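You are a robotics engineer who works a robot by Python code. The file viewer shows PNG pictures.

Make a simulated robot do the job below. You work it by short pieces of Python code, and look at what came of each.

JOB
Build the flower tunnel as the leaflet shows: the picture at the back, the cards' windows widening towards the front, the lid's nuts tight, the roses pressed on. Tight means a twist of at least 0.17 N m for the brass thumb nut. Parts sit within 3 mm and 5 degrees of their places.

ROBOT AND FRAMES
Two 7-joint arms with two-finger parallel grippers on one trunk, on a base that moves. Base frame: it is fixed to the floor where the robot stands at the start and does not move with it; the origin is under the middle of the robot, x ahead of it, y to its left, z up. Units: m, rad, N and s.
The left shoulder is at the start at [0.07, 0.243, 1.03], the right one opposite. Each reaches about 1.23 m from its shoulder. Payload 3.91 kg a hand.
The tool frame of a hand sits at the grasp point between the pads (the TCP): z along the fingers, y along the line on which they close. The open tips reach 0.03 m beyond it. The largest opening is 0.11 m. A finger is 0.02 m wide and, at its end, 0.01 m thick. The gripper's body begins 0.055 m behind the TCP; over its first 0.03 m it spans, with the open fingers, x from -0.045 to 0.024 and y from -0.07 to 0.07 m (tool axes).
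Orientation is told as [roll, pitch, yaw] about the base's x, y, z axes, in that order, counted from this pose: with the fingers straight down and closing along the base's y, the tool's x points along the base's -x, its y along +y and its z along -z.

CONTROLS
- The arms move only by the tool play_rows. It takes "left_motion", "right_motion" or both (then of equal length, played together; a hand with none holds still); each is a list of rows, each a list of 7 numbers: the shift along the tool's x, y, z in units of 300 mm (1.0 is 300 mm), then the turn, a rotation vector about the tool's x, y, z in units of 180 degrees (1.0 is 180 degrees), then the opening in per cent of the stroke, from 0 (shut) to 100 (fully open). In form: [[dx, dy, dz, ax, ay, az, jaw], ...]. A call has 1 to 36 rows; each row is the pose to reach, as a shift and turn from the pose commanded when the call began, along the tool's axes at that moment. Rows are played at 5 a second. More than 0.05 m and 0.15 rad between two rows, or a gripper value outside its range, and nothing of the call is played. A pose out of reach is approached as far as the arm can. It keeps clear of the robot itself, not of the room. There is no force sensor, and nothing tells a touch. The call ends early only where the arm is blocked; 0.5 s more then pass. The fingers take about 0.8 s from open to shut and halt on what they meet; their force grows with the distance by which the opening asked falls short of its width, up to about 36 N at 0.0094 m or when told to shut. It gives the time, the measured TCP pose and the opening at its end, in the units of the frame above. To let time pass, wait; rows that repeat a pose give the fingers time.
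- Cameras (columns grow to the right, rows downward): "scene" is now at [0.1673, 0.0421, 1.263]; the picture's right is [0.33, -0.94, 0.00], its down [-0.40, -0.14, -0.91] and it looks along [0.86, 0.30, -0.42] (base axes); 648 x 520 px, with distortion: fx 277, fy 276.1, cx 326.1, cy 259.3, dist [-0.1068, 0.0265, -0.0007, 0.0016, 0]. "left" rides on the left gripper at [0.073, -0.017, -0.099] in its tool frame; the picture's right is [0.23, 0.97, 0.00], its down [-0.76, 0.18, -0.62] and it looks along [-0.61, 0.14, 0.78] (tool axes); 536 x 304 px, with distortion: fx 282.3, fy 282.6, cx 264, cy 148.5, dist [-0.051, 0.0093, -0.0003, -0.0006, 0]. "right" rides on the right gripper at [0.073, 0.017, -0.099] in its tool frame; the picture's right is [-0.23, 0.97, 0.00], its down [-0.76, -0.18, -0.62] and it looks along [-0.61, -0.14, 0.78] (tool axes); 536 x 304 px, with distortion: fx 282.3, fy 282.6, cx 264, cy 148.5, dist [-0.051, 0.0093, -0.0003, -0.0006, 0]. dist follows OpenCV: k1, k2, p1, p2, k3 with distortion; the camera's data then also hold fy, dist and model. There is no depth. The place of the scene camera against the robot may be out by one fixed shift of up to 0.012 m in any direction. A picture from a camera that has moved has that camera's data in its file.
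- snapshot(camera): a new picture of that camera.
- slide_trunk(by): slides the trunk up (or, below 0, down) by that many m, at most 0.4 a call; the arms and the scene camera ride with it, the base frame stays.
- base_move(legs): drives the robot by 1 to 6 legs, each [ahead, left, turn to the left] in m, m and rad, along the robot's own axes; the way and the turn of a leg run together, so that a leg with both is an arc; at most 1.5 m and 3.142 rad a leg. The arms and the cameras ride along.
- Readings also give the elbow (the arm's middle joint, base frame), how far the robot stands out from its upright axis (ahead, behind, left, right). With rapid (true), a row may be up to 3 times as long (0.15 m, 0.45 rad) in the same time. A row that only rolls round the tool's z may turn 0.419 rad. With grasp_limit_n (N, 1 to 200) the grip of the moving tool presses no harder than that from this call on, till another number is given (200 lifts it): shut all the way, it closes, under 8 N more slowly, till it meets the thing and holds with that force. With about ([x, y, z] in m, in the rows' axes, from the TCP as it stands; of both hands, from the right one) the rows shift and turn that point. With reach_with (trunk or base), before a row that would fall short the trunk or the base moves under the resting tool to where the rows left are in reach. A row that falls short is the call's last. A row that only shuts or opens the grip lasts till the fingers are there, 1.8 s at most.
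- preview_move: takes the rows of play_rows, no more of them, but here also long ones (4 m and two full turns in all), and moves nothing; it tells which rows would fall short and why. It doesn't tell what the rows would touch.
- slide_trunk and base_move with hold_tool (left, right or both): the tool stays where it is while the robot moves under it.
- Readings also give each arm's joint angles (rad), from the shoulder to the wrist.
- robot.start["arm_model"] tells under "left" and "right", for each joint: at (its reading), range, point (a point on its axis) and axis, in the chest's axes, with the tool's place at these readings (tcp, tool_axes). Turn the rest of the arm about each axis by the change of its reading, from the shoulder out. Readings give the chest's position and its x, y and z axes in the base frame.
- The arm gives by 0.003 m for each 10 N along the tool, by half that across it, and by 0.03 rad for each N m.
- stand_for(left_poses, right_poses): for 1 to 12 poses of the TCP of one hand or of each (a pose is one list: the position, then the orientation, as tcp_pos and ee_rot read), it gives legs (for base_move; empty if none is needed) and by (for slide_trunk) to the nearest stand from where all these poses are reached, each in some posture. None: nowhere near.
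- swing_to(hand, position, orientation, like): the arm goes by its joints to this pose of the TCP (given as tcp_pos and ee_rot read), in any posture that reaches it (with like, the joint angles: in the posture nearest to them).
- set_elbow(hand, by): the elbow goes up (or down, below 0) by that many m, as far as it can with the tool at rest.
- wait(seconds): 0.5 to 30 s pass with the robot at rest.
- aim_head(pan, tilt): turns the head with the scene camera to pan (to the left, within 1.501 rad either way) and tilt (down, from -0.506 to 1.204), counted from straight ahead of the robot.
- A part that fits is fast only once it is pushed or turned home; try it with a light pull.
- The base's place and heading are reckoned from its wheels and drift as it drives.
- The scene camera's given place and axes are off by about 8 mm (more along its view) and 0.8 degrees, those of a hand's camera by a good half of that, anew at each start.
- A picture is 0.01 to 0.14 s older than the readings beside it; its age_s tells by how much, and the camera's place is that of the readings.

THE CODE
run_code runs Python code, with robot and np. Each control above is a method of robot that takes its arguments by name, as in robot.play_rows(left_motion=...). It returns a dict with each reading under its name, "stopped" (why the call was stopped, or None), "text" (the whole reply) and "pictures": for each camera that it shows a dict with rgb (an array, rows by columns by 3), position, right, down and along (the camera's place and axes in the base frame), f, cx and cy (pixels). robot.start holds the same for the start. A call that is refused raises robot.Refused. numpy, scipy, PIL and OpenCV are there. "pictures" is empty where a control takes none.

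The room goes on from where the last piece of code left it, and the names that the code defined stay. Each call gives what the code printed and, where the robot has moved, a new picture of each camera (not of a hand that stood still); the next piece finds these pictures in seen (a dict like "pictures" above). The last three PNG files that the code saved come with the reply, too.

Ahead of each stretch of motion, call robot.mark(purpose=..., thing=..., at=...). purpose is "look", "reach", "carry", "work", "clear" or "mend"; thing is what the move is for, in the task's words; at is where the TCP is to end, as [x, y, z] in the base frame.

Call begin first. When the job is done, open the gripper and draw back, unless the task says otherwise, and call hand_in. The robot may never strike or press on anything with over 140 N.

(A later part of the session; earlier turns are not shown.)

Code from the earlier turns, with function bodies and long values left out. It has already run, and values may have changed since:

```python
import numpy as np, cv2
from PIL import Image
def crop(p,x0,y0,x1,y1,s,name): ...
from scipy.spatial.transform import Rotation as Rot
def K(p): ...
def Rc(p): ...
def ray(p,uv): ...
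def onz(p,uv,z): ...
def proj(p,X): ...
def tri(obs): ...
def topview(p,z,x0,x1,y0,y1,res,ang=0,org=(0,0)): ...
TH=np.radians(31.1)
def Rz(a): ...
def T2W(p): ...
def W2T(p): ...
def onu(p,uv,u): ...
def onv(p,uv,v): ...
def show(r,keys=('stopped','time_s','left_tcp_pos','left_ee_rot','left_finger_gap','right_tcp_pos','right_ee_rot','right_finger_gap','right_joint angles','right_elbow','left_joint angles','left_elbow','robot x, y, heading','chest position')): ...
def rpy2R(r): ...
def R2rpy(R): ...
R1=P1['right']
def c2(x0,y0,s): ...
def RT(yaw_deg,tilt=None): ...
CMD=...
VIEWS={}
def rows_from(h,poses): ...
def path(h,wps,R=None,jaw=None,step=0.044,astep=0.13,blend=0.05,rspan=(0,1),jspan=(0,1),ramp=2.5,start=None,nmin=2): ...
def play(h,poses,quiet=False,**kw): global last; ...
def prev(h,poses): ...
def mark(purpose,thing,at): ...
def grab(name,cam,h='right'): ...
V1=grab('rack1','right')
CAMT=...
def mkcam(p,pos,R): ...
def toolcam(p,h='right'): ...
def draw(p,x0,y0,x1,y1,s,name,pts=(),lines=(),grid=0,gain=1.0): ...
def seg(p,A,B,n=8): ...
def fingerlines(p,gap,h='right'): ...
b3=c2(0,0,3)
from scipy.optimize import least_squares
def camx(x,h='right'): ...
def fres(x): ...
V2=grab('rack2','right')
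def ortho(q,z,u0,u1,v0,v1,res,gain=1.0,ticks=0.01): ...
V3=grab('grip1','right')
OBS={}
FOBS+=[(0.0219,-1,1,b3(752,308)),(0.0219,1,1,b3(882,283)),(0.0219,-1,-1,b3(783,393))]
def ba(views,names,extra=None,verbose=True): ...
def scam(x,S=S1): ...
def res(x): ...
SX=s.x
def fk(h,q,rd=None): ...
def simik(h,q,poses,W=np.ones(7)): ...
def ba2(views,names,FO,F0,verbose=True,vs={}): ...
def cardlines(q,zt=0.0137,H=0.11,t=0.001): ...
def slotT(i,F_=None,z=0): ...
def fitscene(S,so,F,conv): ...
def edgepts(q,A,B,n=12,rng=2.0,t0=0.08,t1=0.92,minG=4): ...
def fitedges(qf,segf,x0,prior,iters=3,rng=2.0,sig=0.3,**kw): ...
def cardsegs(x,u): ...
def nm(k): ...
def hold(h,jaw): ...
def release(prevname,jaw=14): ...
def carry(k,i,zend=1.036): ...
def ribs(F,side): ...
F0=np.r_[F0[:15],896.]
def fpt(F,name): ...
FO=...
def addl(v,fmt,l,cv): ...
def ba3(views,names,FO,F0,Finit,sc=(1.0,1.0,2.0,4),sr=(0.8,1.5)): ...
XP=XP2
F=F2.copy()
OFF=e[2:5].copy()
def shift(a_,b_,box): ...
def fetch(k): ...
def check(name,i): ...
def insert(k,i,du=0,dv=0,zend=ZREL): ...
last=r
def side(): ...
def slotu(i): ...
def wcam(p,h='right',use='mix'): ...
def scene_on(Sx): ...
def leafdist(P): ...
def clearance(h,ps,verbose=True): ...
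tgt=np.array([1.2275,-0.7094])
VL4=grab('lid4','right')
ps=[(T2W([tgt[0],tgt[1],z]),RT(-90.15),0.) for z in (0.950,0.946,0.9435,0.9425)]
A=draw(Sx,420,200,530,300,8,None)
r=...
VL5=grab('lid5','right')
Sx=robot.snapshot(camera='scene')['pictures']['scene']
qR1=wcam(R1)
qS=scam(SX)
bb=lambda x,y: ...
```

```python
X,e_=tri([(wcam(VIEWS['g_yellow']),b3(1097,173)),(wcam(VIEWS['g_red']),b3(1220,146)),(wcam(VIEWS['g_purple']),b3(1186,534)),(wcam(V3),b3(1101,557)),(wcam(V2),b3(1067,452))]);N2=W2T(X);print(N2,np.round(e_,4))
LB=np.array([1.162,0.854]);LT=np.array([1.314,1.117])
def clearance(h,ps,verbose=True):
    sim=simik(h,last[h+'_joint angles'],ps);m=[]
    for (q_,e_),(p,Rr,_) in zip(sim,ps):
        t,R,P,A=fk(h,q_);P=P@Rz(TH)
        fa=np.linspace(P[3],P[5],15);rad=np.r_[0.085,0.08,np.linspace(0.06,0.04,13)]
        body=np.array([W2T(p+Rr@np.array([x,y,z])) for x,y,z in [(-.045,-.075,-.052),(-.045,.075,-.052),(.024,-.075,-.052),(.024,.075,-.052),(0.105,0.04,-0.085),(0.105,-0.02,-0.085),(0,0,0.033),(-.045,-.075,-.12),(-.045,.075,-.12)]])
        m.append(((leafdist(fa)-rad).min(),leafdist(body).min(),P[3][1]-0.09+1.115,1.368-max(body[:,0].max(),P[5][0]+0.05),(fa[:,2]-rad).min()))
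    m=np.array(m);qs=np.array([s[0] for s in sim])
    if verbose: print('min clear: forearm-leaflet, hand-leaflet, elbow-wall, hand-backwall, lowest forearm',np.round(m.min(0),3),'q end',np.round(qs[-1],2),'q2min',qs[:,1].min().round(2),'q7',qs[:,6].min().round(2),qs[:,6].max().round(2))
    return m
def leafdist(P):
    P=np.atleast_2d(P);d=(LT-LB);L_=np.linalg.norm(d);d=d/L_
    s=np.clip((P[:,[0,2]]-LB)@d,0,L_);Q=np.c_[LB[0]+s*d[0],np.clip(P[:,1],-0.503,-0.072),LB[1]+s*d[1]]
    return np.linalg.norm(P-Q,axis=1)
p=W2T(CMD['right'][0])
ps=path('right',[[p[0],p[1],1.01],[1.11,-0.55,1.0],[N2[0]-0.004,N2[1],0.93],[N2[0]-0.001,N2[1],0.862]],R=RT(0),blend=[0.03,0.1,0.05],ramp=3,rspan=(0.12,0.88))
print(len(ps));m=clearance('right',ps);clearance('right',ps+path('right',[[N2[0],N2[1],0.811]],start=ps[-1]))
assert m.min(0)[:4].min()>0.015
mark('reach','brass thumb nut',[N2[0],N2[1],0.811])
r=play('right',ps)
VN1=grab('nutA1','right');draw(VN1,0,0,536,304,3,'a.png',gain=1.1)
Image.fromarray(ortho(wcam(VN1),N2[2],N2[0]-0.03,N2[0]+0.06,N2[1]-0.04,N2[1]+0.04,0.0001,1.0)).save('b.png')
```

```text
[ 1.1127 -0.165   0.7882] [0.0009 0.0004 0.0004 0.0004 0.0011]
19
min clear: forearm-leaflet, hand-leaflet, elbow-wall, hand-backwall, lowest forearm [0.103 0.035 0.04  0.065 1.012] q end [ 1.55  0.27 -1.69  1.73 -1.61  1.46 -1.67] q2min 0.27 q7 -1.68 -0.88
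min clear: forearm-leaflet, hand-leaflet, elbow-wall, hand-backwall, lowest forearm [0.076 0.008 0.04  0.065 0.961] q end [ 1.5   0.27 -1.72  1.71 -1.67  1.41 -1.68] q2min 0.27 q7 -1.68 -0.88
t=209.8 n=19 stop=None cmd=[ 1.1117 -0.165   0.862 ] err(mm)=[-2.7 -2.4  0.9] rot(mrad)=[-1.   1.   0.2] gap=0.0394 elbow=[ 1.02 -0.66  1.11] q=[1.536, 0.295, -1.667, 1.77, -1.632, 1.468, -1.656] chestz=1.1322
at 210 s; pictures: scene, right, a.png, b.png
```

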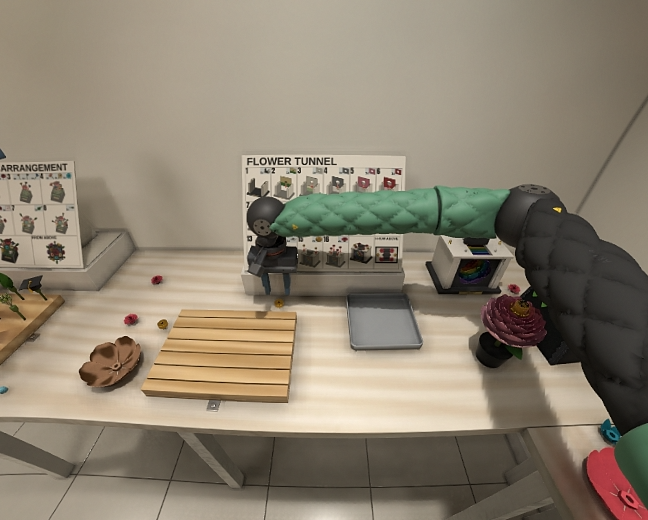

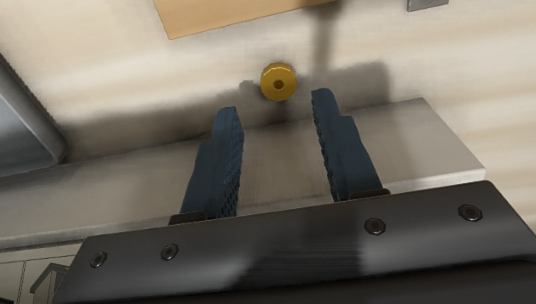

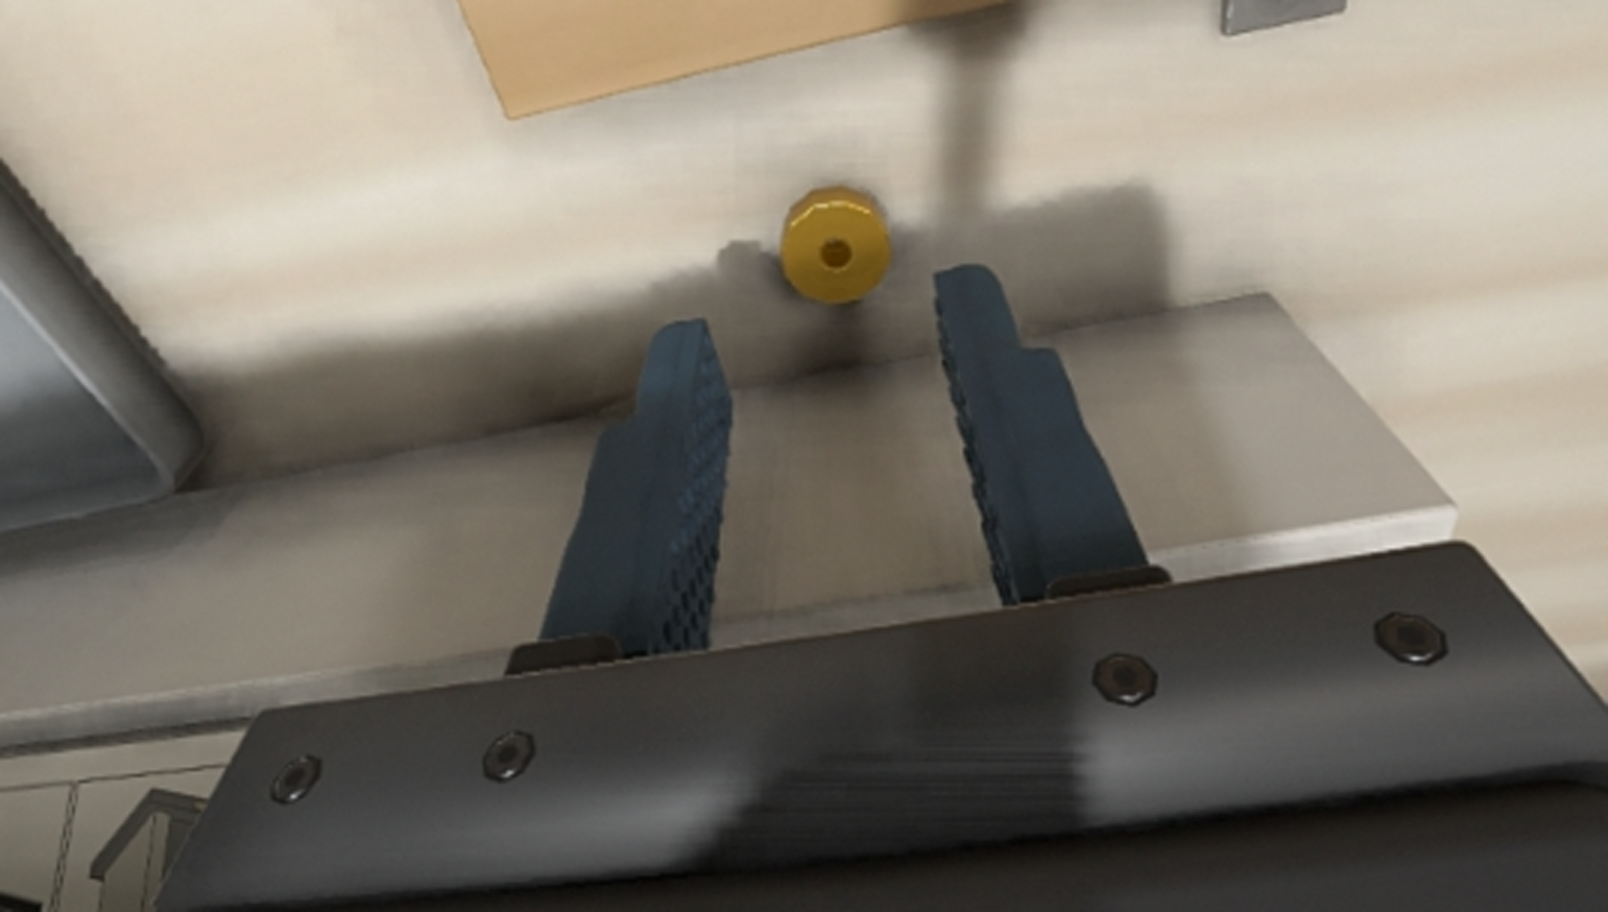

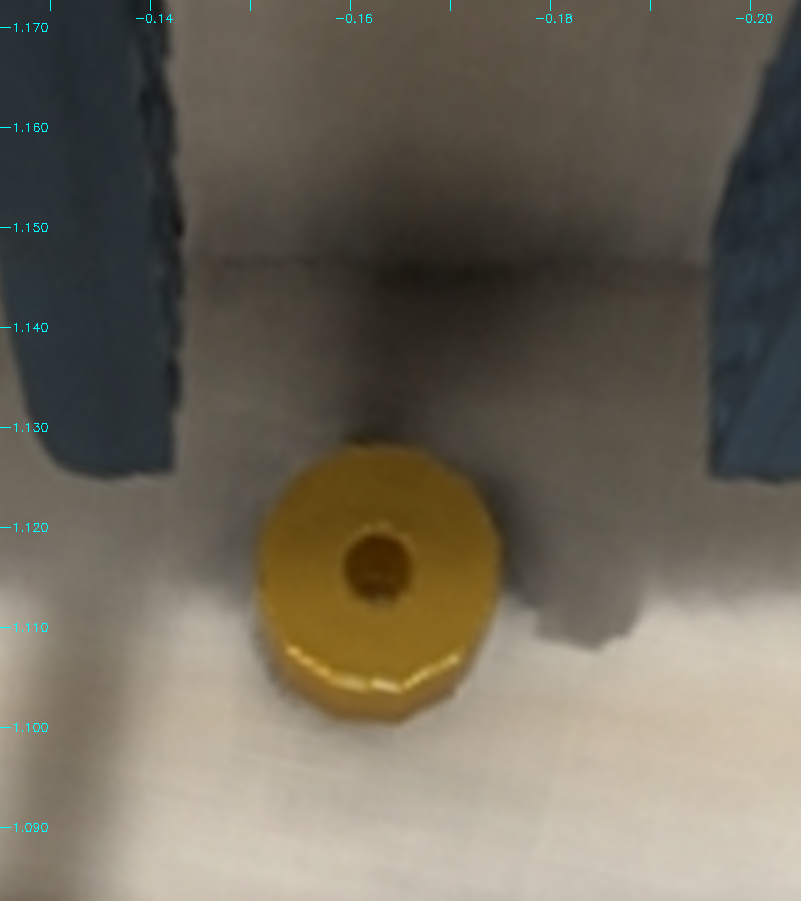

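```python
OBS['nut2']=[('grip1',b3(1101,557)),('rack2',b3(1067,452)),('g_yellow',b3(1097,173)),('g_red',b3(1220,146)),('g_purple',b3(1186,534)),('nutA1',b3(836,253))]
OBS['standT']+=[('nutA1',b3(1454,505)),('g_purple',b3(1471,407))]
OBS['standB']=[('nutA1',b3(1268,292)),('g_purple',b3(1323,261)),('grip1',b3(1225,285))]
OBS['rackBRc']=[('nutA1',b3(510,119)),('g_yellow',b3(952,391)),('g_red',b3(1064,372)),('rack1',b3(948,476))]
OBS['lidc']+=[('g_purple',b3(1456,153))];OBS['screw']+=[('g_purple',b3(1084,318)),('lid1',b3(465,552))]
OBS['lidhole']+=[('lid1',b3(865,385))]
OBS['tealL']+=[('g_yellow',b3(250,88)),('g_red',b3(465,22))];OBS['tealR']+=[('g_yellow',b3(590,652))]
OBS['blackL']=[('g_yellow',b3(59,145)),('g_red',b3(251,87))];OBS['blackR']=[('g_yellow',b3(458,669)),('g_red',b3(587,652))]
tops=[n for n in OBS if n[-1] in 'LR']
for n in OBS:
    if n not in XP: XP[n]=tri([(wcam(VIEWS[v]),uv) for v,uv in OBS[n]])[0]
FOBS+=[(0.0394,-1,1,b3(706,319)),(0.0394,1,1,b3(934,273)),(0.0394,-1,-1,b3(733,403))]
def fres(x):
    q=mkcam(V1,*camx(x));r=[]
    for g,sy,sx,uv in FOBS:
        r+=list((proj(q,[sx*x[6]*1e-3,sy*g/2,x[7]*1e-3])[0]-uv)/np.array([0.6,2.5]))
    return np.r_[r,x[:3]/4,x[3:6]/6,(x[6]-9)/2,(x[7]-30)/2]
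VL_=['rack1','rack2','grip1','R1','frame1','frame2','frame4','in10','g_yellow','g_red','g_purple','nutA1','lid1']
c,dv,XP2,e,F2=ba3(VL_,list(OBS),FO,F0,F)
for n in ('nut2','standT','standB','leafc','lidhole','picR'): print(n,W2T(XP2[n]))
print(np.round(fres(c),1))
```

```text
cam [ 6.4122 -3.8336 -0.4486  4.9442 -4.7587 -1.3621  9.1374 29.6849] sd [0.4839 0.295  1.8508 1.3165 1.6652 2.2232 0.3586 1.8056] cost 137.01052233081623 649
[ 0.8929  0.1299 -2.0543 -3.035   2.2224]
rack1 [ 0.1  0.8 -1.4 -0.1  2.9  1.4] [ 0.5  1.  -1.5 -1.   3.   1. ]
rack2 [-0.3  0.5 -1.5 -3.4  0.7  2. ] [-1.4  0.4 -1.8 -5.   1.   1. ]
grip1 [ 0.3 -0.5 -0.4 -3.3  3.9 -2. ] [ 0.2 -0.7 -0.1 -2.   4.  -1.6]
R1 [ 0.1  1.  -2.2 -2.2  3.4 -1.3] [ 2.1  3.  -2.5 -1.   2.  -1. ]
frame1 [-0.3  0.5  0.3 -1.   5.5 -2.5] [ 0.3  0.3  1.3 -2.   4.  -1.6]
frame2 [-0.2 -0.4 -2.1 -5.  -0.8  1.4] [-0.8 -1.2  0.2 -4.   1.   2. ]
frame4 [ 0.1 -1.   2.5 -4.5 -6.5  2. ] [ 0.4 -1.2  2.4 -4.  -1.   2. ]
in10 [ 0.1 -0.3  2.9 -2.8 -4.9  2.3] [-1.1 -0.5  3.6 -3.  -5.   2. ]
g_yellow [-0.4  0.1 -0.7 -4.8  4.4  1.4] [-0.  -0.1 -1.9 -5.   4.   1.4]
g_red [-0.1 -0.  -0.3 -1.7  1.7  1.1] [-0.4 -0.6 -0.1 -3.   2.   0.4]
g_purple [-0.2 -0.1 -0.7 -1.3 -0.8  3.2] [-0.1 -0.2 -1.1 -1.  -1.   3.4]
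nutA1 [-2.2 -1.  -1.4 -0.8  0.8 -0.8] [-0.6  0.6 -1.3 -1.   1.   0.2]
lid1 [-0.3 -0.9 -0.2 -4.2  0.8 -0.6] [-1.4 -0.4 -1.1 -4.   1.  -1. ]
{'u0': (1227.49, 0.48), 'v0': (-709.49, 0.66), 'yaw': (-1.98, 2.43), 'D': (60.1, 0.19), 'Wo': (81.07, 0.29), 'Wi': (68.73, 0.18), 'zt': (897.04, 2.1), 'zb': (786.31, 2.22), 'Wr': (60.29, 0.17), 'pitch': (9.0, 0.02), 'Ws': (74.53, 0.22), 'zs': (914.39, 2.09), 'zch': (891.09, 2.1), 'Db': (69.42, 0.38), 'Wb': (94.22, 0.42), 'zr': (895.48, 2.08)}
nut2 [ 1.1129 -0.1639  0.7889]
standT [ 1.1524 -0.0627  0.8535]
standB [ 1.1532 -0.0627  0.7765]
leafc [ 1.1624 -0.075   0.8545]
lidhole [ 1.2414 -0.0205  0.7832]
picR [ 1.0386 -0.0562  0.8929]
[-0.8 -0.   1.2 -0.3 -0.6  0.2  0.1  0.4  0.1  0.2  0.6  0.   2.   0.4 -1.1  0.4 -1.5  0.2  0.8  0.2 -1.7  0.3  1.2 -0.   1.6 -1.  -0.1  0.8 -0.8 -0.2  0.1
 -0.2]
at 210 s; pictures: none, as the robot has not moved
```

```python
R1['cmd']=[R1['tcp']-T2W(OFF*1e-3),R1['Rt'].copy()]
def fres(x):
    q=mkcam(V1,*camx(x));r=[]
    for g,sy,sx,uv in FOBS:
        r+=list((proj(q,[sx*x[6]*1e-3,sy*g/2,x[7]*1e-3])[0]-uv)/np.array([0.8,6.0]))
    return np.r_[r,x[:3]/6,x[3:6]/7,(x[6]-9)/2,(x[7]-31)/2]
c,dv,XP2,e,F2=ba3(VL_,list(OBS),FO,F0,F,sc=(0.7,0.7,2.0,4))
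for n in ('nut2','standT','standB','leafc','lidhole','picR'): print(n,W2T(XP2[n]))
print(np.round(fres(c),1))
```

```text
cam [ 8.4417 -3.5293  1.7749  5.479  -5.4131 -3.4504  9.3135 30.9169] sd [0.5469 0.3071 2.0367 1.276  1.6537 1.8809 0.5873 1.8934] cost 126.11494644467496 649
[ 0.8911  0.1299 -2.3646 -3.2773  1.7337]
rack1 [ 0.2  1.  -1.1  0.3  2.9  1.3] [ 0.8  1.3 -1.  -1.   3.   1. ]
rack2 [-0.1  0.7 -1.3 -2.9  0.7  1.9] [-1.1  0.6 -1.3 -5.   1.   1. ]
grip1 [ 0.4 -0.2 -0.2 -2.9  4.  -2. ] [ 0.5 -0.5  0.4 -2.   4.  -1.6]
R1 [-0.2 -0.1  0.3 -2.1  1.8 -0.4] [0.3 0.2 0.2 0.  0.  0. ]
frame1 [-0.2  0.5  1.2 -1.1  5.1 -2.6] [ 0.6  0.5  1.8 -2.   4.  -1.6]
frame2 [ 0.  -0.2 -1.2 -4.9 -1.1  1.4] [-0.5 -1.   0.7 -4.   1.   2. ]
frame4 [ 0.3 -0.7  3.7 -4.5 -6.8  2. ] [ 0.7 -0.9  2.9 -4.  -1.   2. ]
in10 [ 0.3 -0.1  4.  -2.8 -5.   2.3] [-0.7 -0.3  4.1 -3.  -5.   2. ]
g_yellow [-0.2  0.1 -0.4 -4.8  4.2  1.4] [ 0.3  0.2 -1.4 -5.   4.   1.4]
g_red [ 0.1 -0.1 -0.1 -2.1  1.7  0.6] [-0.1 -0.4  0.4 -3.   2.   0.4]
g_purple [-0.1  0.  -0.5 -1.1 -0.6  3.1] [ 0.2  0.1 -0.6 -1.  -1.   3.4]
nutA1 [-0.2 -0.1 -0.5 -0.8  0.7 -0.6] [-0.3  0.8 -0.8 -1.   1.   0.2]
lid1 [-0.2 -0.3 -0.1 -4.   0.8 -0.7] [-1.1 -0.2 -0.6 -4.   1.  -1. ]
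{'u0': (1228.13, 0.4), 'v0': (-707.36, 0.62), 'yaw': (0.12, 2.12), 'D': (60.04, 0.19), 'Wo': (81.01, 0.28), 'Wi': (68.69, 0.18), 'zt': (896.1, 2.24), 'zb': (785.57, 2.34), 'Wr': (60.25, 0.16), 'pitch': (9.0, 0.02), 'Ws': (74.5, 0.22), 'zs': (913.38, 2.24), 'zch': (890.16, 2.24), 'Db': (69.33, 0.37), 'Wb': (94.13, 0.41), 'zr': (894.49, 2.23)}
nut2 [ 1.1139 -0.1626  0.7859]
standT [ 1.1531 -0.0606  0.8513]
standB [ 1.154  -0.0607  0.774 ]
leafc [ 1.1629 -0.0724  0.8529]
lidhole [ 1.2419 -0.018   0.7812]
picR [ 1.0393 -0.0541  0.8911]
[-0.4  0.6  1.2  0.5 -0.6  0.8  0.3  0.7  0.5  0.7  0.1  0.8  1.6  0.8 -0.9  0.8 -1.   0.8  0.7  0.7 -1.3  0.8  1.1  0.7  1.4 -0.6  0.3  0.8 -0.8 -0.5  0.2
 -0. ]
at 210 s; pictures: none, as the robot has not moved
```

```python
CALX=c.copy();CAMT['right']=list(camx(c));XP=XP2;F=F2.copy();OFF=e[2:5].copy()
N2=W2T(XP['nut2']);ZN=0.8135
mark('reach','brass thumb nut',[N2[0],N2[1],ZN])
ps=path('right',[[N2[0],N2[1],0.84],[N2[0],N2[1],ZN]],step=0.016,blend=0.012,ramp=1.5)
r=play('right',ps)
VN2=grab('nutA2','right')
def tortho(p,z,half=0.03,res=0.0001,gain=1.0,cx=0,cy=0):
    """rectify onto the plane at tool depth z; image up = -x, image left = +y... returns picture with the tool axis marked"""
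    q=toolcam(p);xs=np.arange(cx-half,cx+half+1e-9,res);ys=np.arange(cy+half,cy-half-1e-9,-res)
    Y,X=np.meshgrid(ys,xs);W=np.stack([X,Y,np.full_like(X,z)],-1).reshape(-1,3)
    Xc=(W-q['position'])@Rc(q);x=Xc[:,0]/Xc[:,2];y=Xc[:,1]/Xc[:,2];r2=x*x+y*y
    k1,k2,p1,p2,k3=q['dist'];f=1+k1*r2+k2*r2*r2
    mx=(x*f+2*p1*x*y+p2*(r2+2*x*x))*q['f']+q['cx'];my=(y*f+p1*(r2+2*y*y)+2*p2*x*y)*q['fy']+q['cy']
    im=cv2.remap(q['rgb'],mx.reshape(X.shape).astype(np.float32),my.reshape(X.shape).astype(np.float32),cv2.INTER_CUBIC)
    if gain!=1: im=(255*(im/255.)**(1/gain)).astype(np.uint8)
    im=np.ascontiguousarray(im);r0=int(round((half-cx)/res));c0=int(round((half+cy)/res))
    cv2.drawMarker(im,(c0,r0),(0,255,255),cv2.MARKER_CROSS,14,1)
    return im
zn=ZN-N2[2];A=tortho(VN2,zn,res=0.00006,gain=1.2);n=A.shape[0]//2;cv2.circle(A,(n,n),int(0.0122/0.00006),(0,255,255),1)
Image.fromarray(A).save('a.png');print(zn)
```

```text
t=211.2 n=5 stop=None cmd=[ 1.1139 -0.1626  0.8135] err(mm)=[-3.2 -3.5  1.3] rot(mrad)=[-1.   2.  -2.8] gap=0.0394 elbow=[ 1.02 -0.66  1.09] q=[1.503, 0.284, -1.721, 1.745, -1.672, 1.412, -1.662] chestz=1.1326
0.02757033095391226
at 211 s; pictures: scene, right, a.png
```

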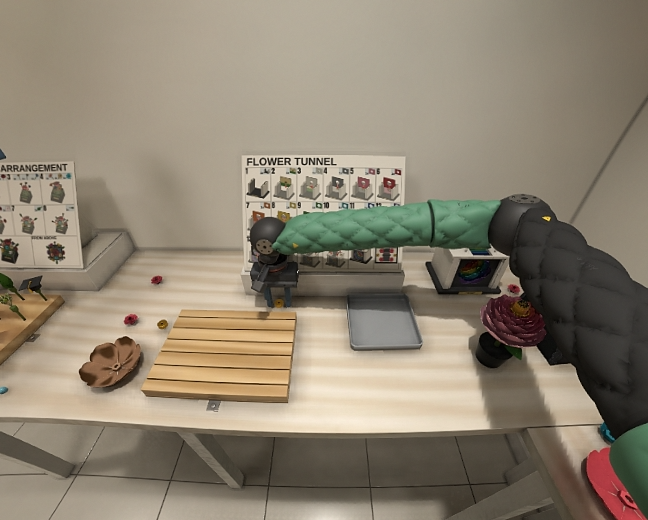

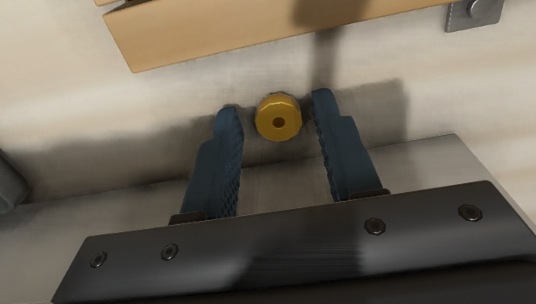

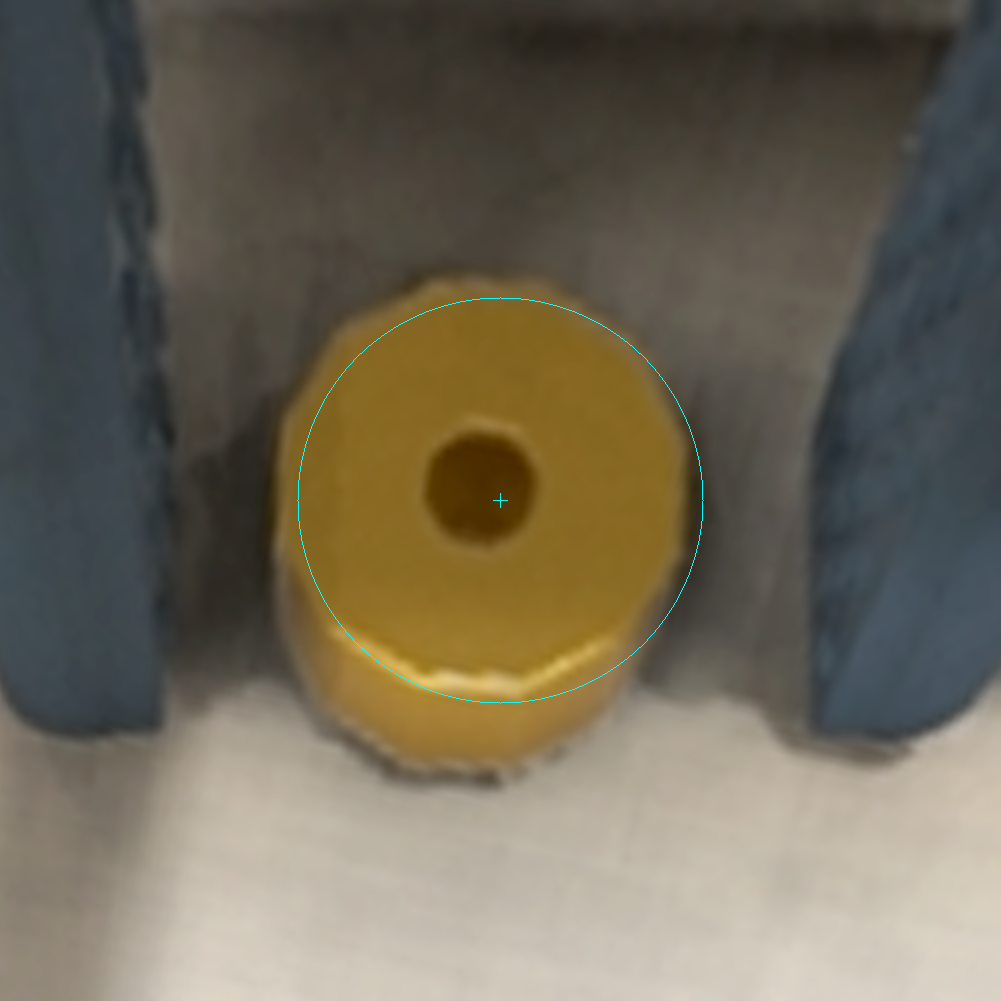

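```python
r=play('right',[(T2W([N2[0]+0.0002,N2[1]+0.0005,ZN]),RT(0),0.)],grasp_limit_n=12)
VN3=grab('nutA3','right')
A=tortho(VN3,0.0265,half=0.025,res=0.00006,gain=1.2);n=A.shape[0]//2;cv2.circle(A,(n,n),int(0.0122/0.00006),(0,255,255),1)
SL=W2T(fpt(F,'stud_L_t'));SR=W2T(fpt(F,'stud_R_t'));print(SL,SR)
# nut bottom is ZN-0.774 under the TCP; wall top is 0.123 over the table
ZHOV=ZN+0.123+0.0173+0.032
ps=path('right',[[N2[0]-0.004,N2[1],0.90],[1.09,-0.25,1.0],[1.14,-0.58,1.015],[SL[0],SL[1],1.015],[SL[0],SL[1],ZHOV]],R=RT(22),blend=[0.04,0.08,0.06,0.02],ramp=3,rspan=(0.3,0.9))
m=clearance('right',ps);print(len(ps))
mark('carry','brass thumb nut',[SL[0],SL[1],ZN+0.129])
r=play('right',ps)
VN4=grab('nutA4','right');draw(VN4,0,0,536,304,3,'a.png')
B=tortho(VN4,0.0265,half=0.025,res=0.00006,gain=1.2);cv2.circle(B,(n,n),int(0.0122/0.00006),(0,255,255),1)
Image.fromarray(np.hstack([A,B])).save('b.png')
```

```text
t=212.9 n=1 stop=None cmd=[ 1.1141 -0.1621  0.8135] err(mm)=[-2.2 -2.6  1.3] rot(mrad)=[-7.   0.  -1.8] gap=0.0239 elbow=[ 1.02 -0.65  1.09] q=[1.503, 0.279, -1.721, 1.74, -1.67, 1.417, -1.662] chestz=1.1327
[ 1.2281 -0.6329  0.9134] [ 1.2281 -0.7819  0.9134]
min clear: forearm-leaflet, hand-leaflet, elbow-wall, hand-backwall, lowest forearm [0.08  0.012 0.062 0.07  0.97 ] q end [ 1.65  0.93 -1.59  1.7  -1.52  1.6  -2.76] q2min 0.27 q7 -2.76 -1.67
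19
t=217.1 n=19 stop=None cmd=[ 1.2281 -0.6329  0.9858] err(mm)=[-3.1 -2.3  1.8] rot(mrad)=[-3.2 -0.2 -1.8] gap=0.0235 elbow=[ 0.84 -0.96  1.15] q=[1.649, 0.953, -1.573, 1.73, -1.522, 1.618, -2.742] chestz=1.1264
at 217 s; pictures: scene, right, a.png, b.png
```

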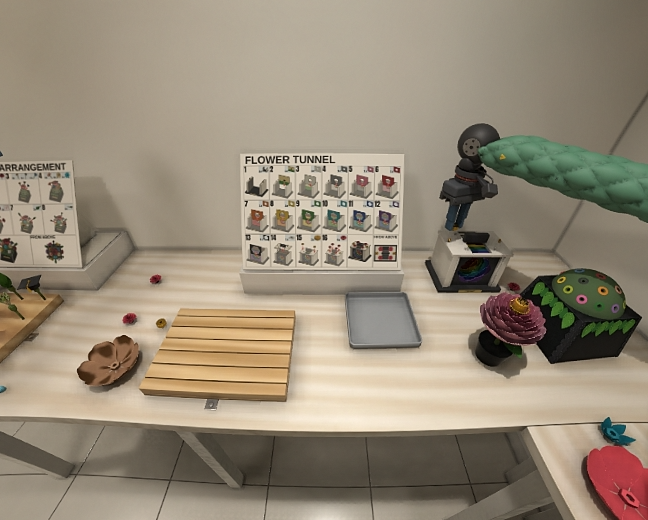

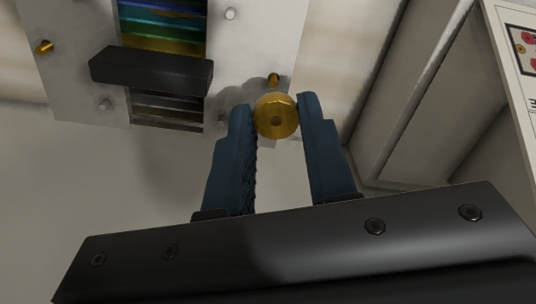

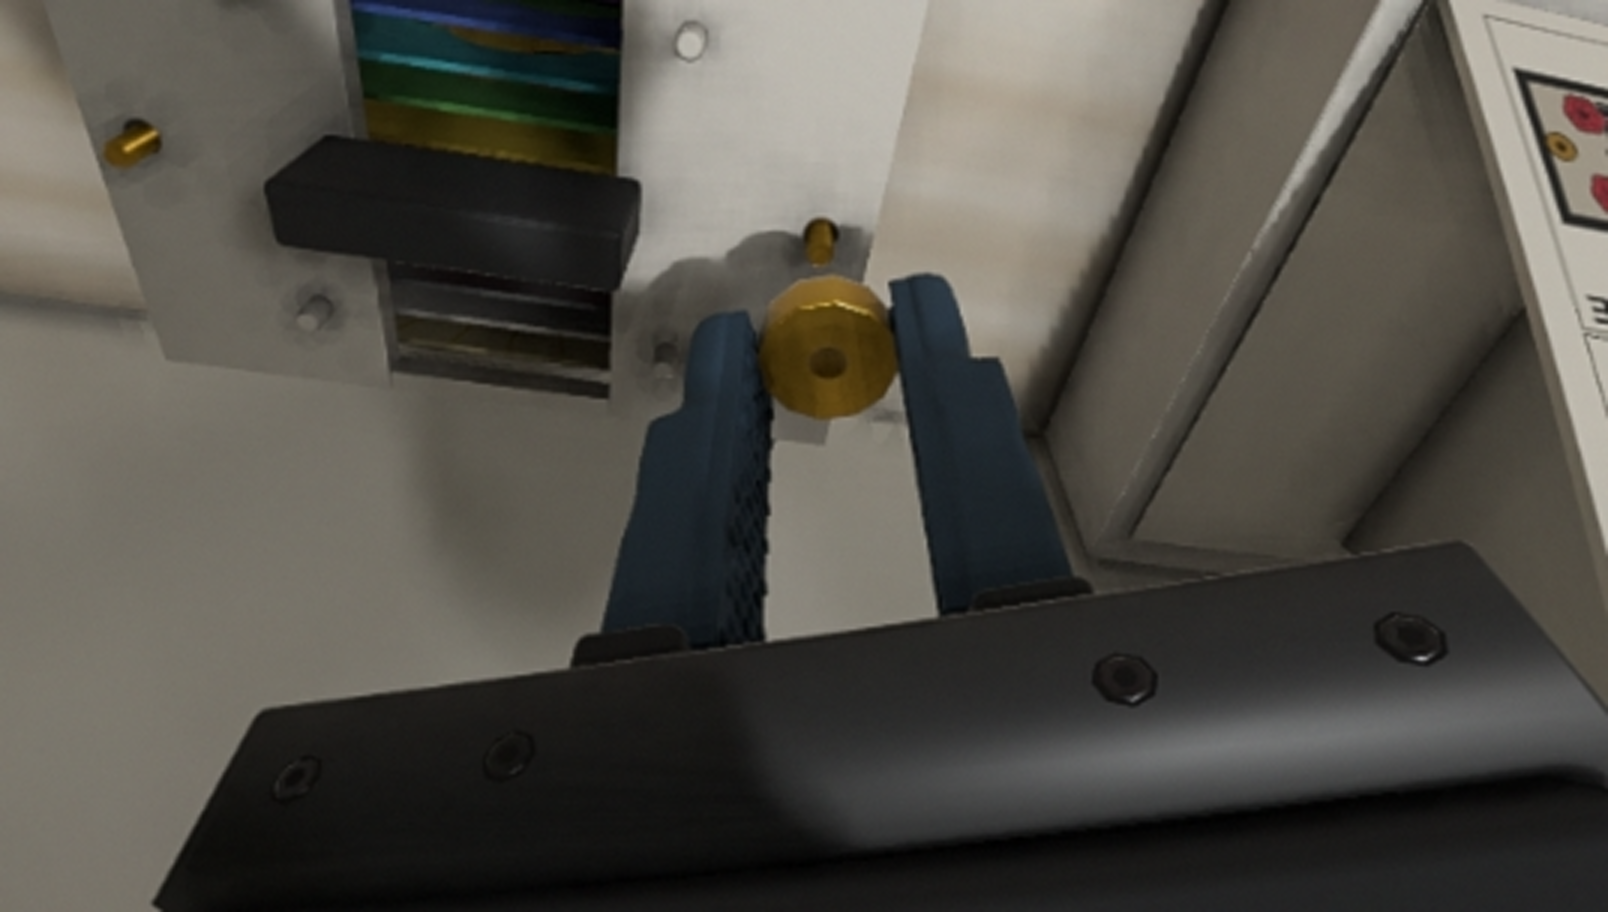

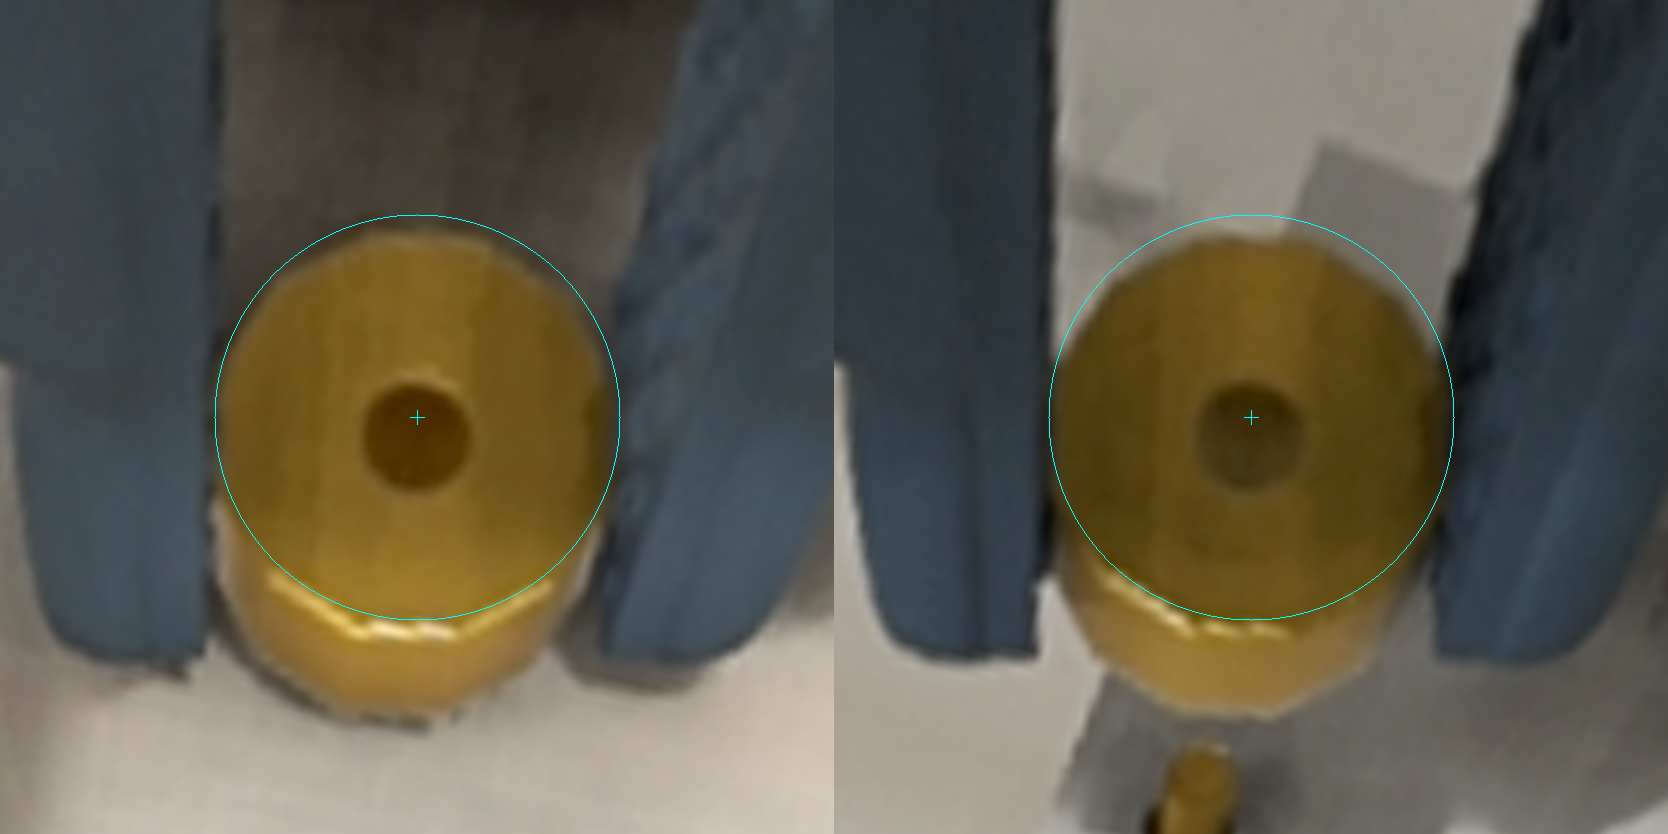

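```python
q=wcam(VN4)
Image.fromarray(ortho(q,0.9035,1.17,1.30,-0.80,-0.61,0.00012,1.2)).save('a.png')
draw(VN4,255,65,295,105,20,'b.png',gain=1.2)
draw(VN4,25,30,65,65,20,'c.png',gain=1.2)
print(W2T(q['position']))
```

```text
[ 1.147  -0.6505  1.0833]
at 217 s; pictures: a.png, b.png, c.png
```

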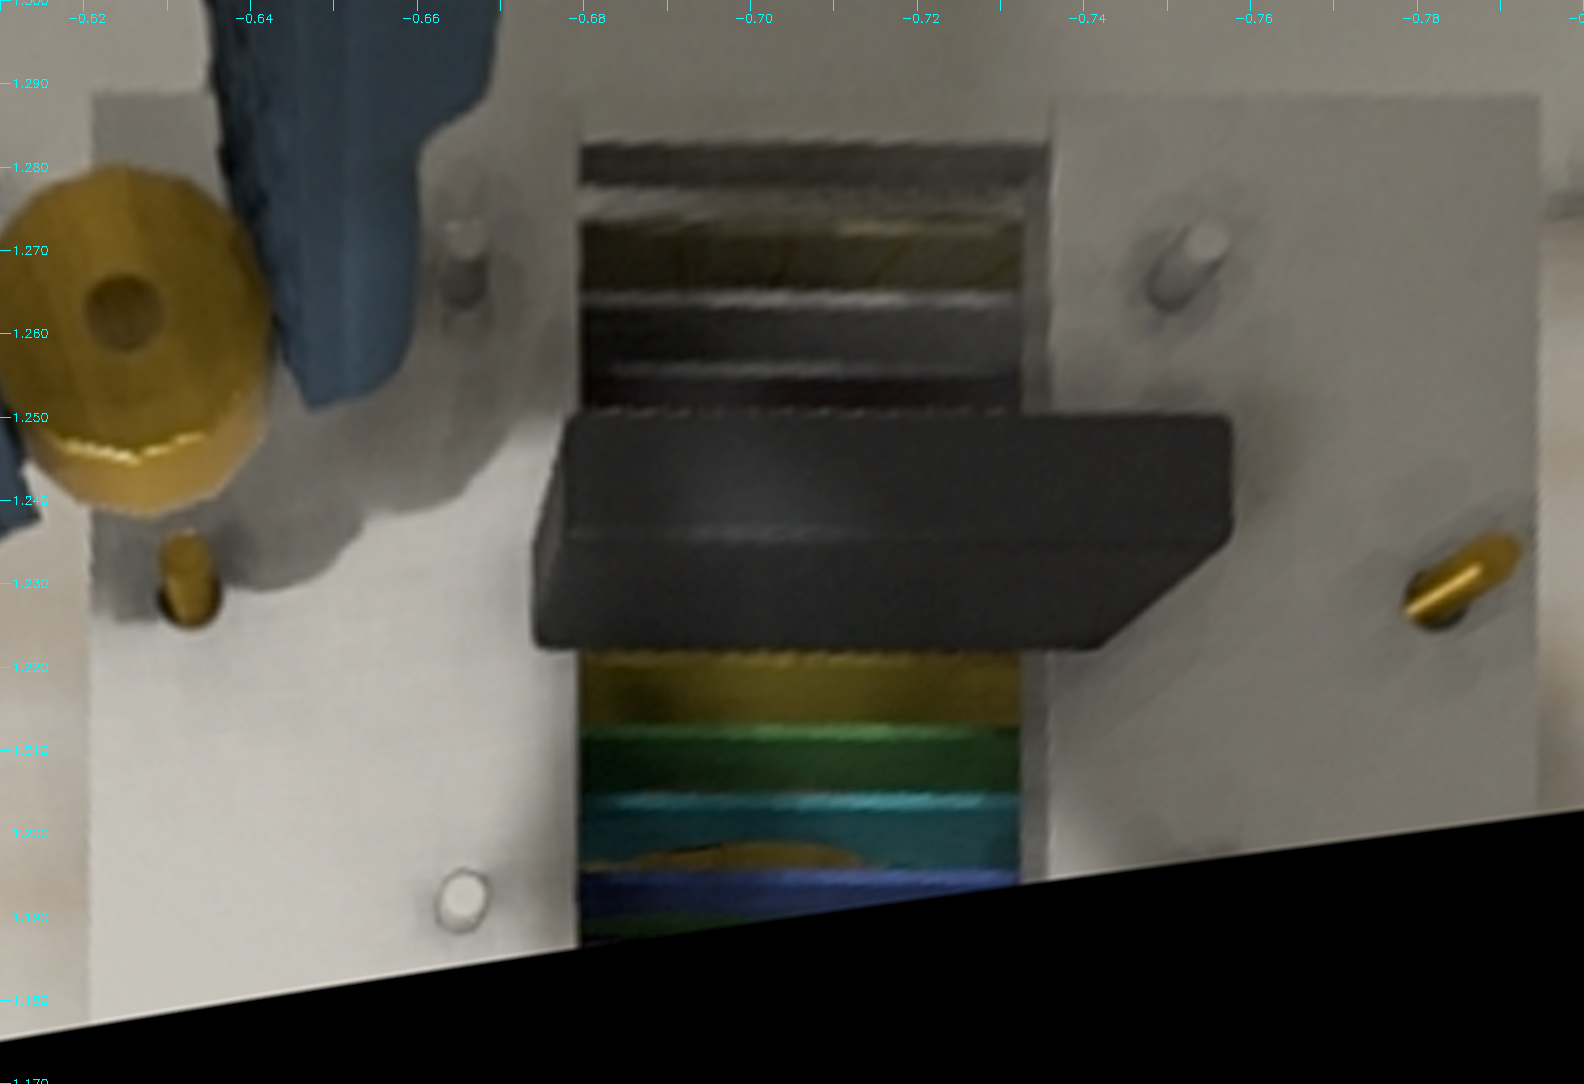

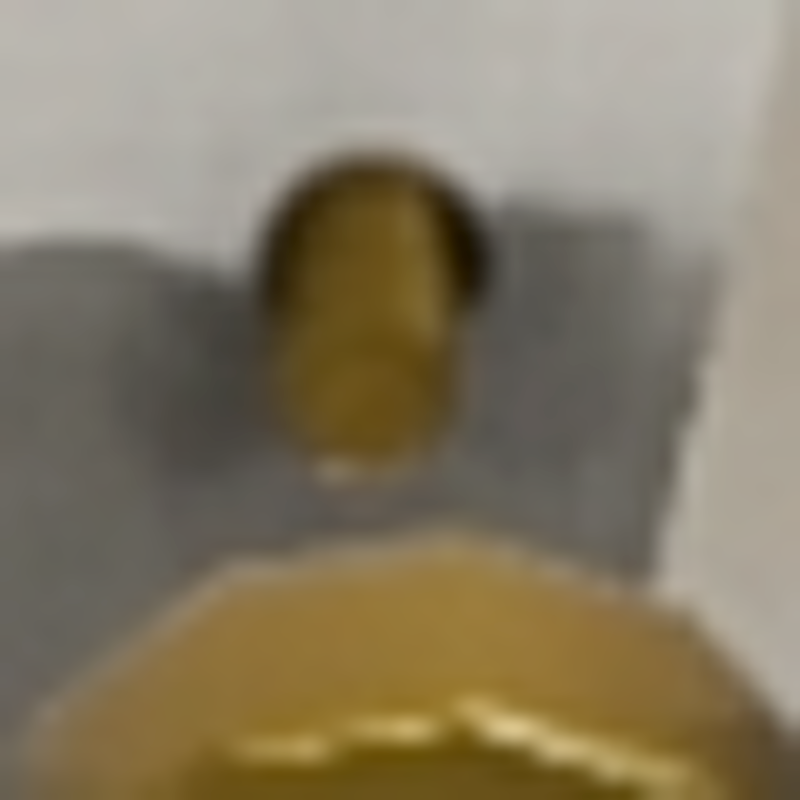

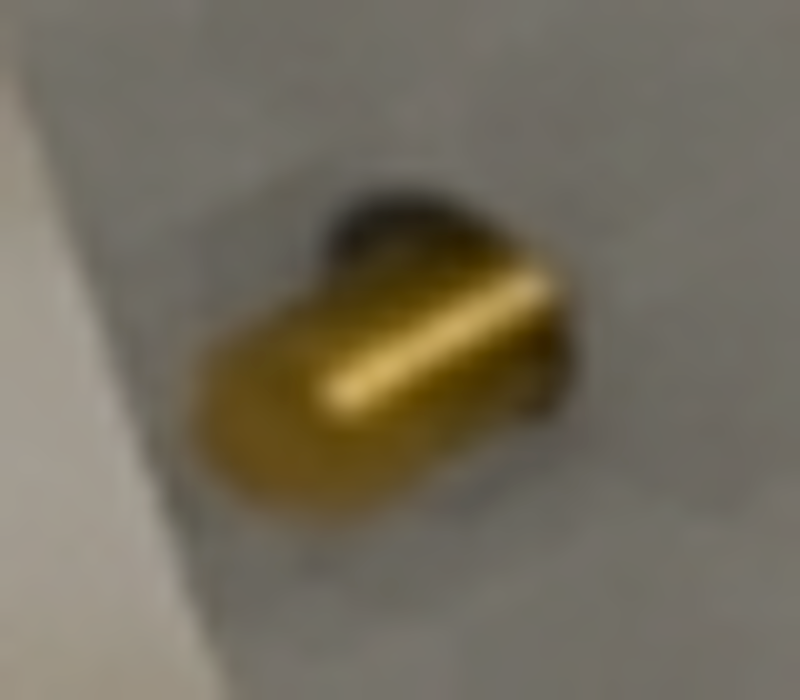

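```python
SLc=np.array([1.2288,-0.6331]);NX=0.0007
def nutpose(S_,yaw,z,jaw=0.,nx=None):
    R=RT(yaw);p=T2W([S_[0],S_[1],z])-R@np.array([NX if nx is None else nx,0,0]);return (p,R,float(jaw))
ps=[nutpose(SLc,22,z) for z in (0.981,0.971,0.962,0.956,0.9525,0.950,0.9485)]
r=play('right',ps)
def nutview(name,z=0.0265):
    V=grab(name,'right');Sx=robot.snapshot(camera='scene')['pictures']['scene'];V['scene']=Sx
    B=tortho(V,z,half=0.024,res=0.00006,gain=1.3);n=B.shape[0]//2;cv2.circle(B,(n,n),int(0.0122/0.00006),(0,255,255),1)
    C=draw(Sx,425,205,525,305,8,None);C=np.pad(C,((0,B.shape[0]-C.shape[0]),(0,0),(0,0)))
    Image.fromarray(np.hstack([B,C])).save('a.png');return V
V=nutview('nutA5')
```

```text
t=219.1 n=7 stop=None cmd=[ 1.2294 -0.6328  0.9485] err(mm)=[-1.2 -2.5  3.2] rot(mrad)=[-3.2 -0.2 -1.8] gap=0.0235 elbow=[ 0.84 -0.96  1.15] q=[1.618, 0.951, -1.6, 1.728, -1.548, 1.569, -2.744] chestz=1.1286
at 219 s; pictures: scene, right, a.png
```

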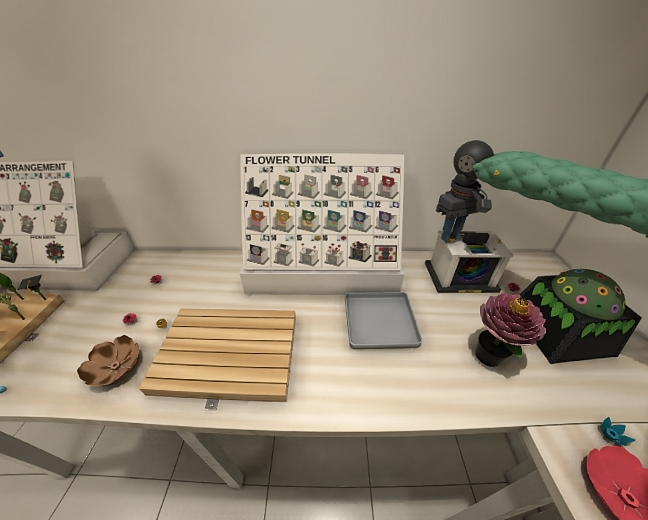

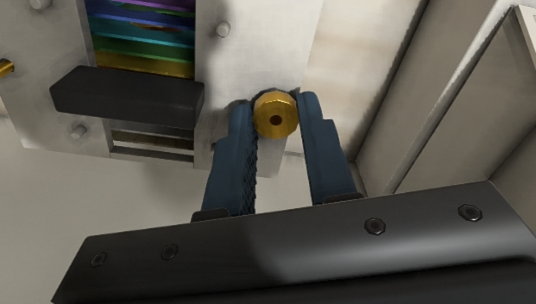

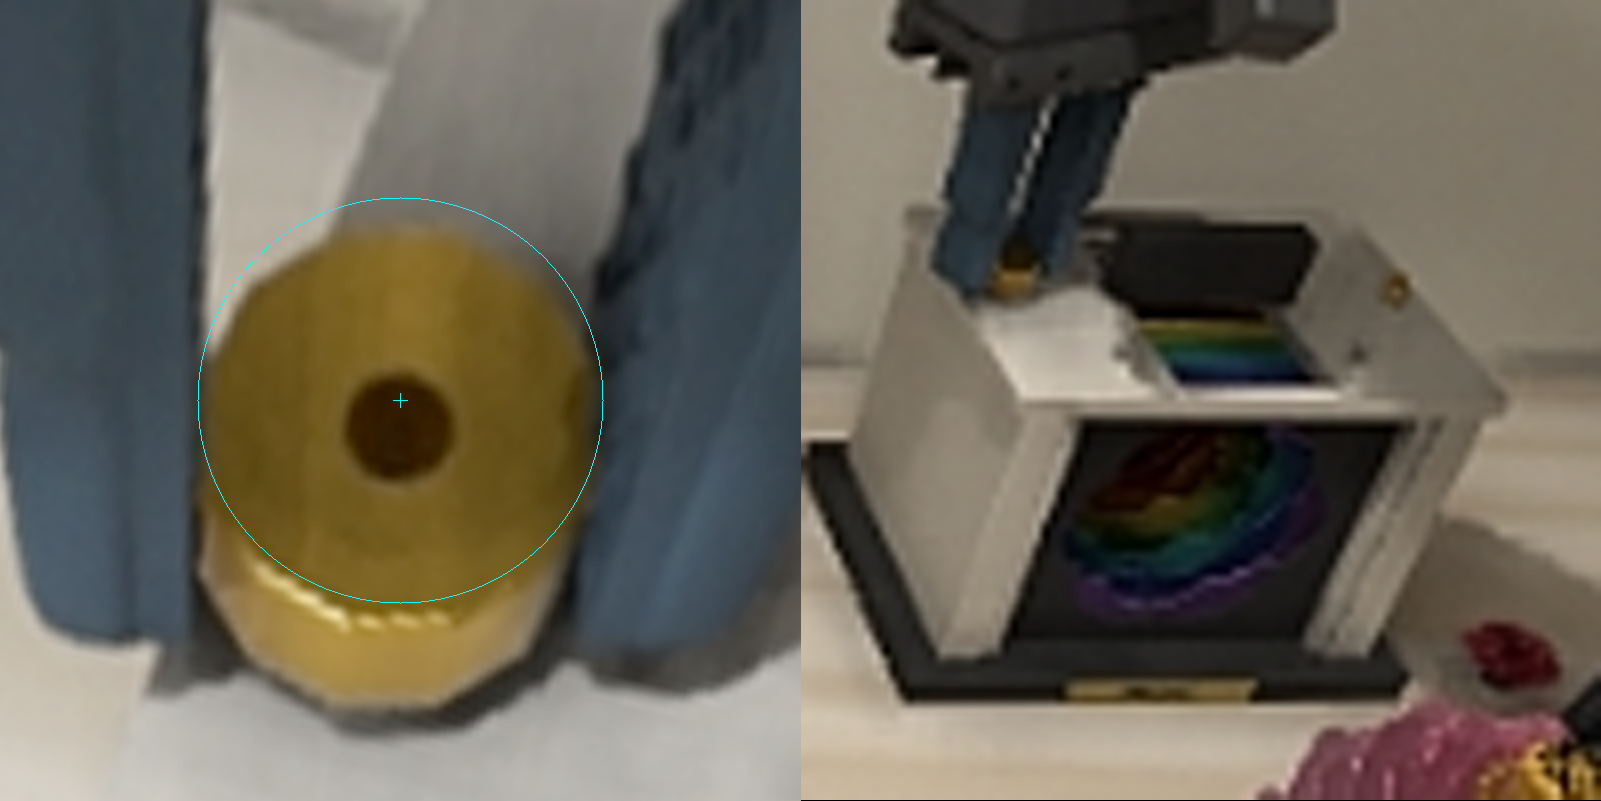

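```python
LC=np.array([1.2283,-0.7074,0.9035]);LU,LV,WU,WV,HU,HV,HH=0.0602,0.0868,0.054,0.0282,0.0067,0.0338,0.028
def lidsegs():
    s=[]
    for sg in (-1,1):
        s+=[((sg*LU,-LV,0),(sg*LU,0,0)),((sg*LU,0,0),(sg*LU,LV,0)),((-LU,sg*LV,0),(0,sg*LV,0)),((0,sg*LV,0),(LU,sg*LV,0)),((sg*WU,-WV,0),(sg*WU,WV,0))]
        for s2 in (-1,1): s+=[((s2*0.008,sg*WV,0),(s2*WU,sg*WV,0))]
    return [(np.array(a_),np.array(b_)) for a_,b_ in s]
def handmask(V,gap):
    m=np.zeros(V['rgb'].shape[:2],np.uint8);qt=toolcam(V)
    cv2.fillPoly(m,[np.array([(0,245),(80,230),(490,175),(536,225),(536,304),(0,304)])],1)
    for sg in (-1,1):
        P=[[x,sg*(gap/2+y),z] for x in(-.014,.016) for y,z in((-0.001,0.036),(0.012,0.036),(0.015,0.015),(0.022,-0.045),(-0.001,-0.045))]
        cv2.fillConvexPoly(m,cv2.convexHull(proj(qt,P).astype(np.int32)),1)
    P=[[0.015*np.cos(t),0.015*np.sin(t),z] for t in np.linspace(0,6.28,16) for z in(0.024,0.043)]
    cv2.fillConvexPoly(m,cv2.convexHull(proj(qt,P).astype(np.int32)),1)
    return cv2.dilate(m,np.ones((5,5),np.uint8))
def lidfit(V,gap=0.024,x0=None,name=None,extra_occ=()):
    """pose of the lid (du,dv,dz mm, rot mrad) as seen from this view, hand pose as read"""
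    q=wcam(V);hm=handmask(V,gap);x=np.zeros(6) if x0 is None else np.array(x0,float);xs=x.copy()
    W=lambda x,P:(LC+x[:3]*1e-3+np.atleast_2d(P)@Rot.from_rotvec(x[3:]*1e-3).as_matrix().T)@Rz(TH).T
    for it,rng in enumerate((4,2.5,1.5,1.2)):
        m=hm.copy()
        for box in [[[a_*HU,b_*HV,z] for a_ in(-1.2,1.2) for b_ in(-1.05,1.05) for z in(0,HH)]]+list(extra_occ):
            uvb=proj(q,W(x,box))
            if np.abs(uvb).max()<2000: cv2.fillConvexPoly(m,cv2.convexHull(uvb.astype(np.int32)),1)
        m=cv2.dilate(m,np.ones((5,5),np.uint8));E=[]
        for A,B in lidsegs():
            Aw,Bw=W(x,[A,B])
            for t,uv,nn,g in edgepts(q,Aw,Bw,n=12,rng=rng,minG=5):
                Xc=(Aw+(Bw-Aw)*t-q['position'])@Rc(q)
                if Xc[2]>0.02 and np.hypot(*Xc[:2])<1.4*Xc[2] and not m[int(uv[1]),int(uv[0])]: E.append((A+(B-A)*t,uv,nn))
        if len(E)<8: return None
        P=np.array([k[0] for k in E]);U=np.array([k[1] for k in E]);Nn=np.array([k[2] for k in E])
        s=least_squares(lambda x:np.r_[((proj(q,W(x,P))-U)*Nn).sum(1)/0.35,(x-xs)/np.array([3,3,3,2,2,30])],x,loss='cauchy');x=s.x
    sd=np.sqrt(np.diag(np.linalg.inv(s.jac.T@s.jac)))
    if name: draw(V,0,0,536,240,3,name,pts=U,lines=[seg(q,*W(x,[A,B])) for A,B in lidsegs() if ((W(x,[A,B])-q['position'])@Rc(q))[:,2].min()>0.05],gain=1.2)
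    t=W2T(q['position']-(Rc(q)@CAMT['right'][1].T)@CAMT['right'][0])
    return dict(x=x,sd=sd,n=len(E),tcp_over_lid=(t-LC)*1e3-x[:3])
for n_,f_ in (('nutA4','a.png'),('nutA5','b.png')):
    o=lidfit(VIEWS[n_],name=f_);print(n_,o)
```

```text
nutA4 {'x': array([ 0.533 , -0.1596, -0.0407, -1.9784, -0.3926, -4.6924]), 'sd': array([0.2063, 0.0604, 0.1912, 2.1022, 1.9379, 1.6432]), 'n': 77, 'tcp_over_lid': array([-1.0901, 75.1939, 82.3738])}
nutA5 {'x': array([ 0.9211,  0.0177, -0.0281, -0.5477, -1.3411, -5.1444]), 'sd': array([0.2015, 0.0544, 0.1186, 1.4061, 2.4031, 1.2063]), 'n': 72, 'tcp_over_lid': array([ 0.8145, 74.9232, 45.7612])}
at 219 s; pictures: a.png, b.png
```

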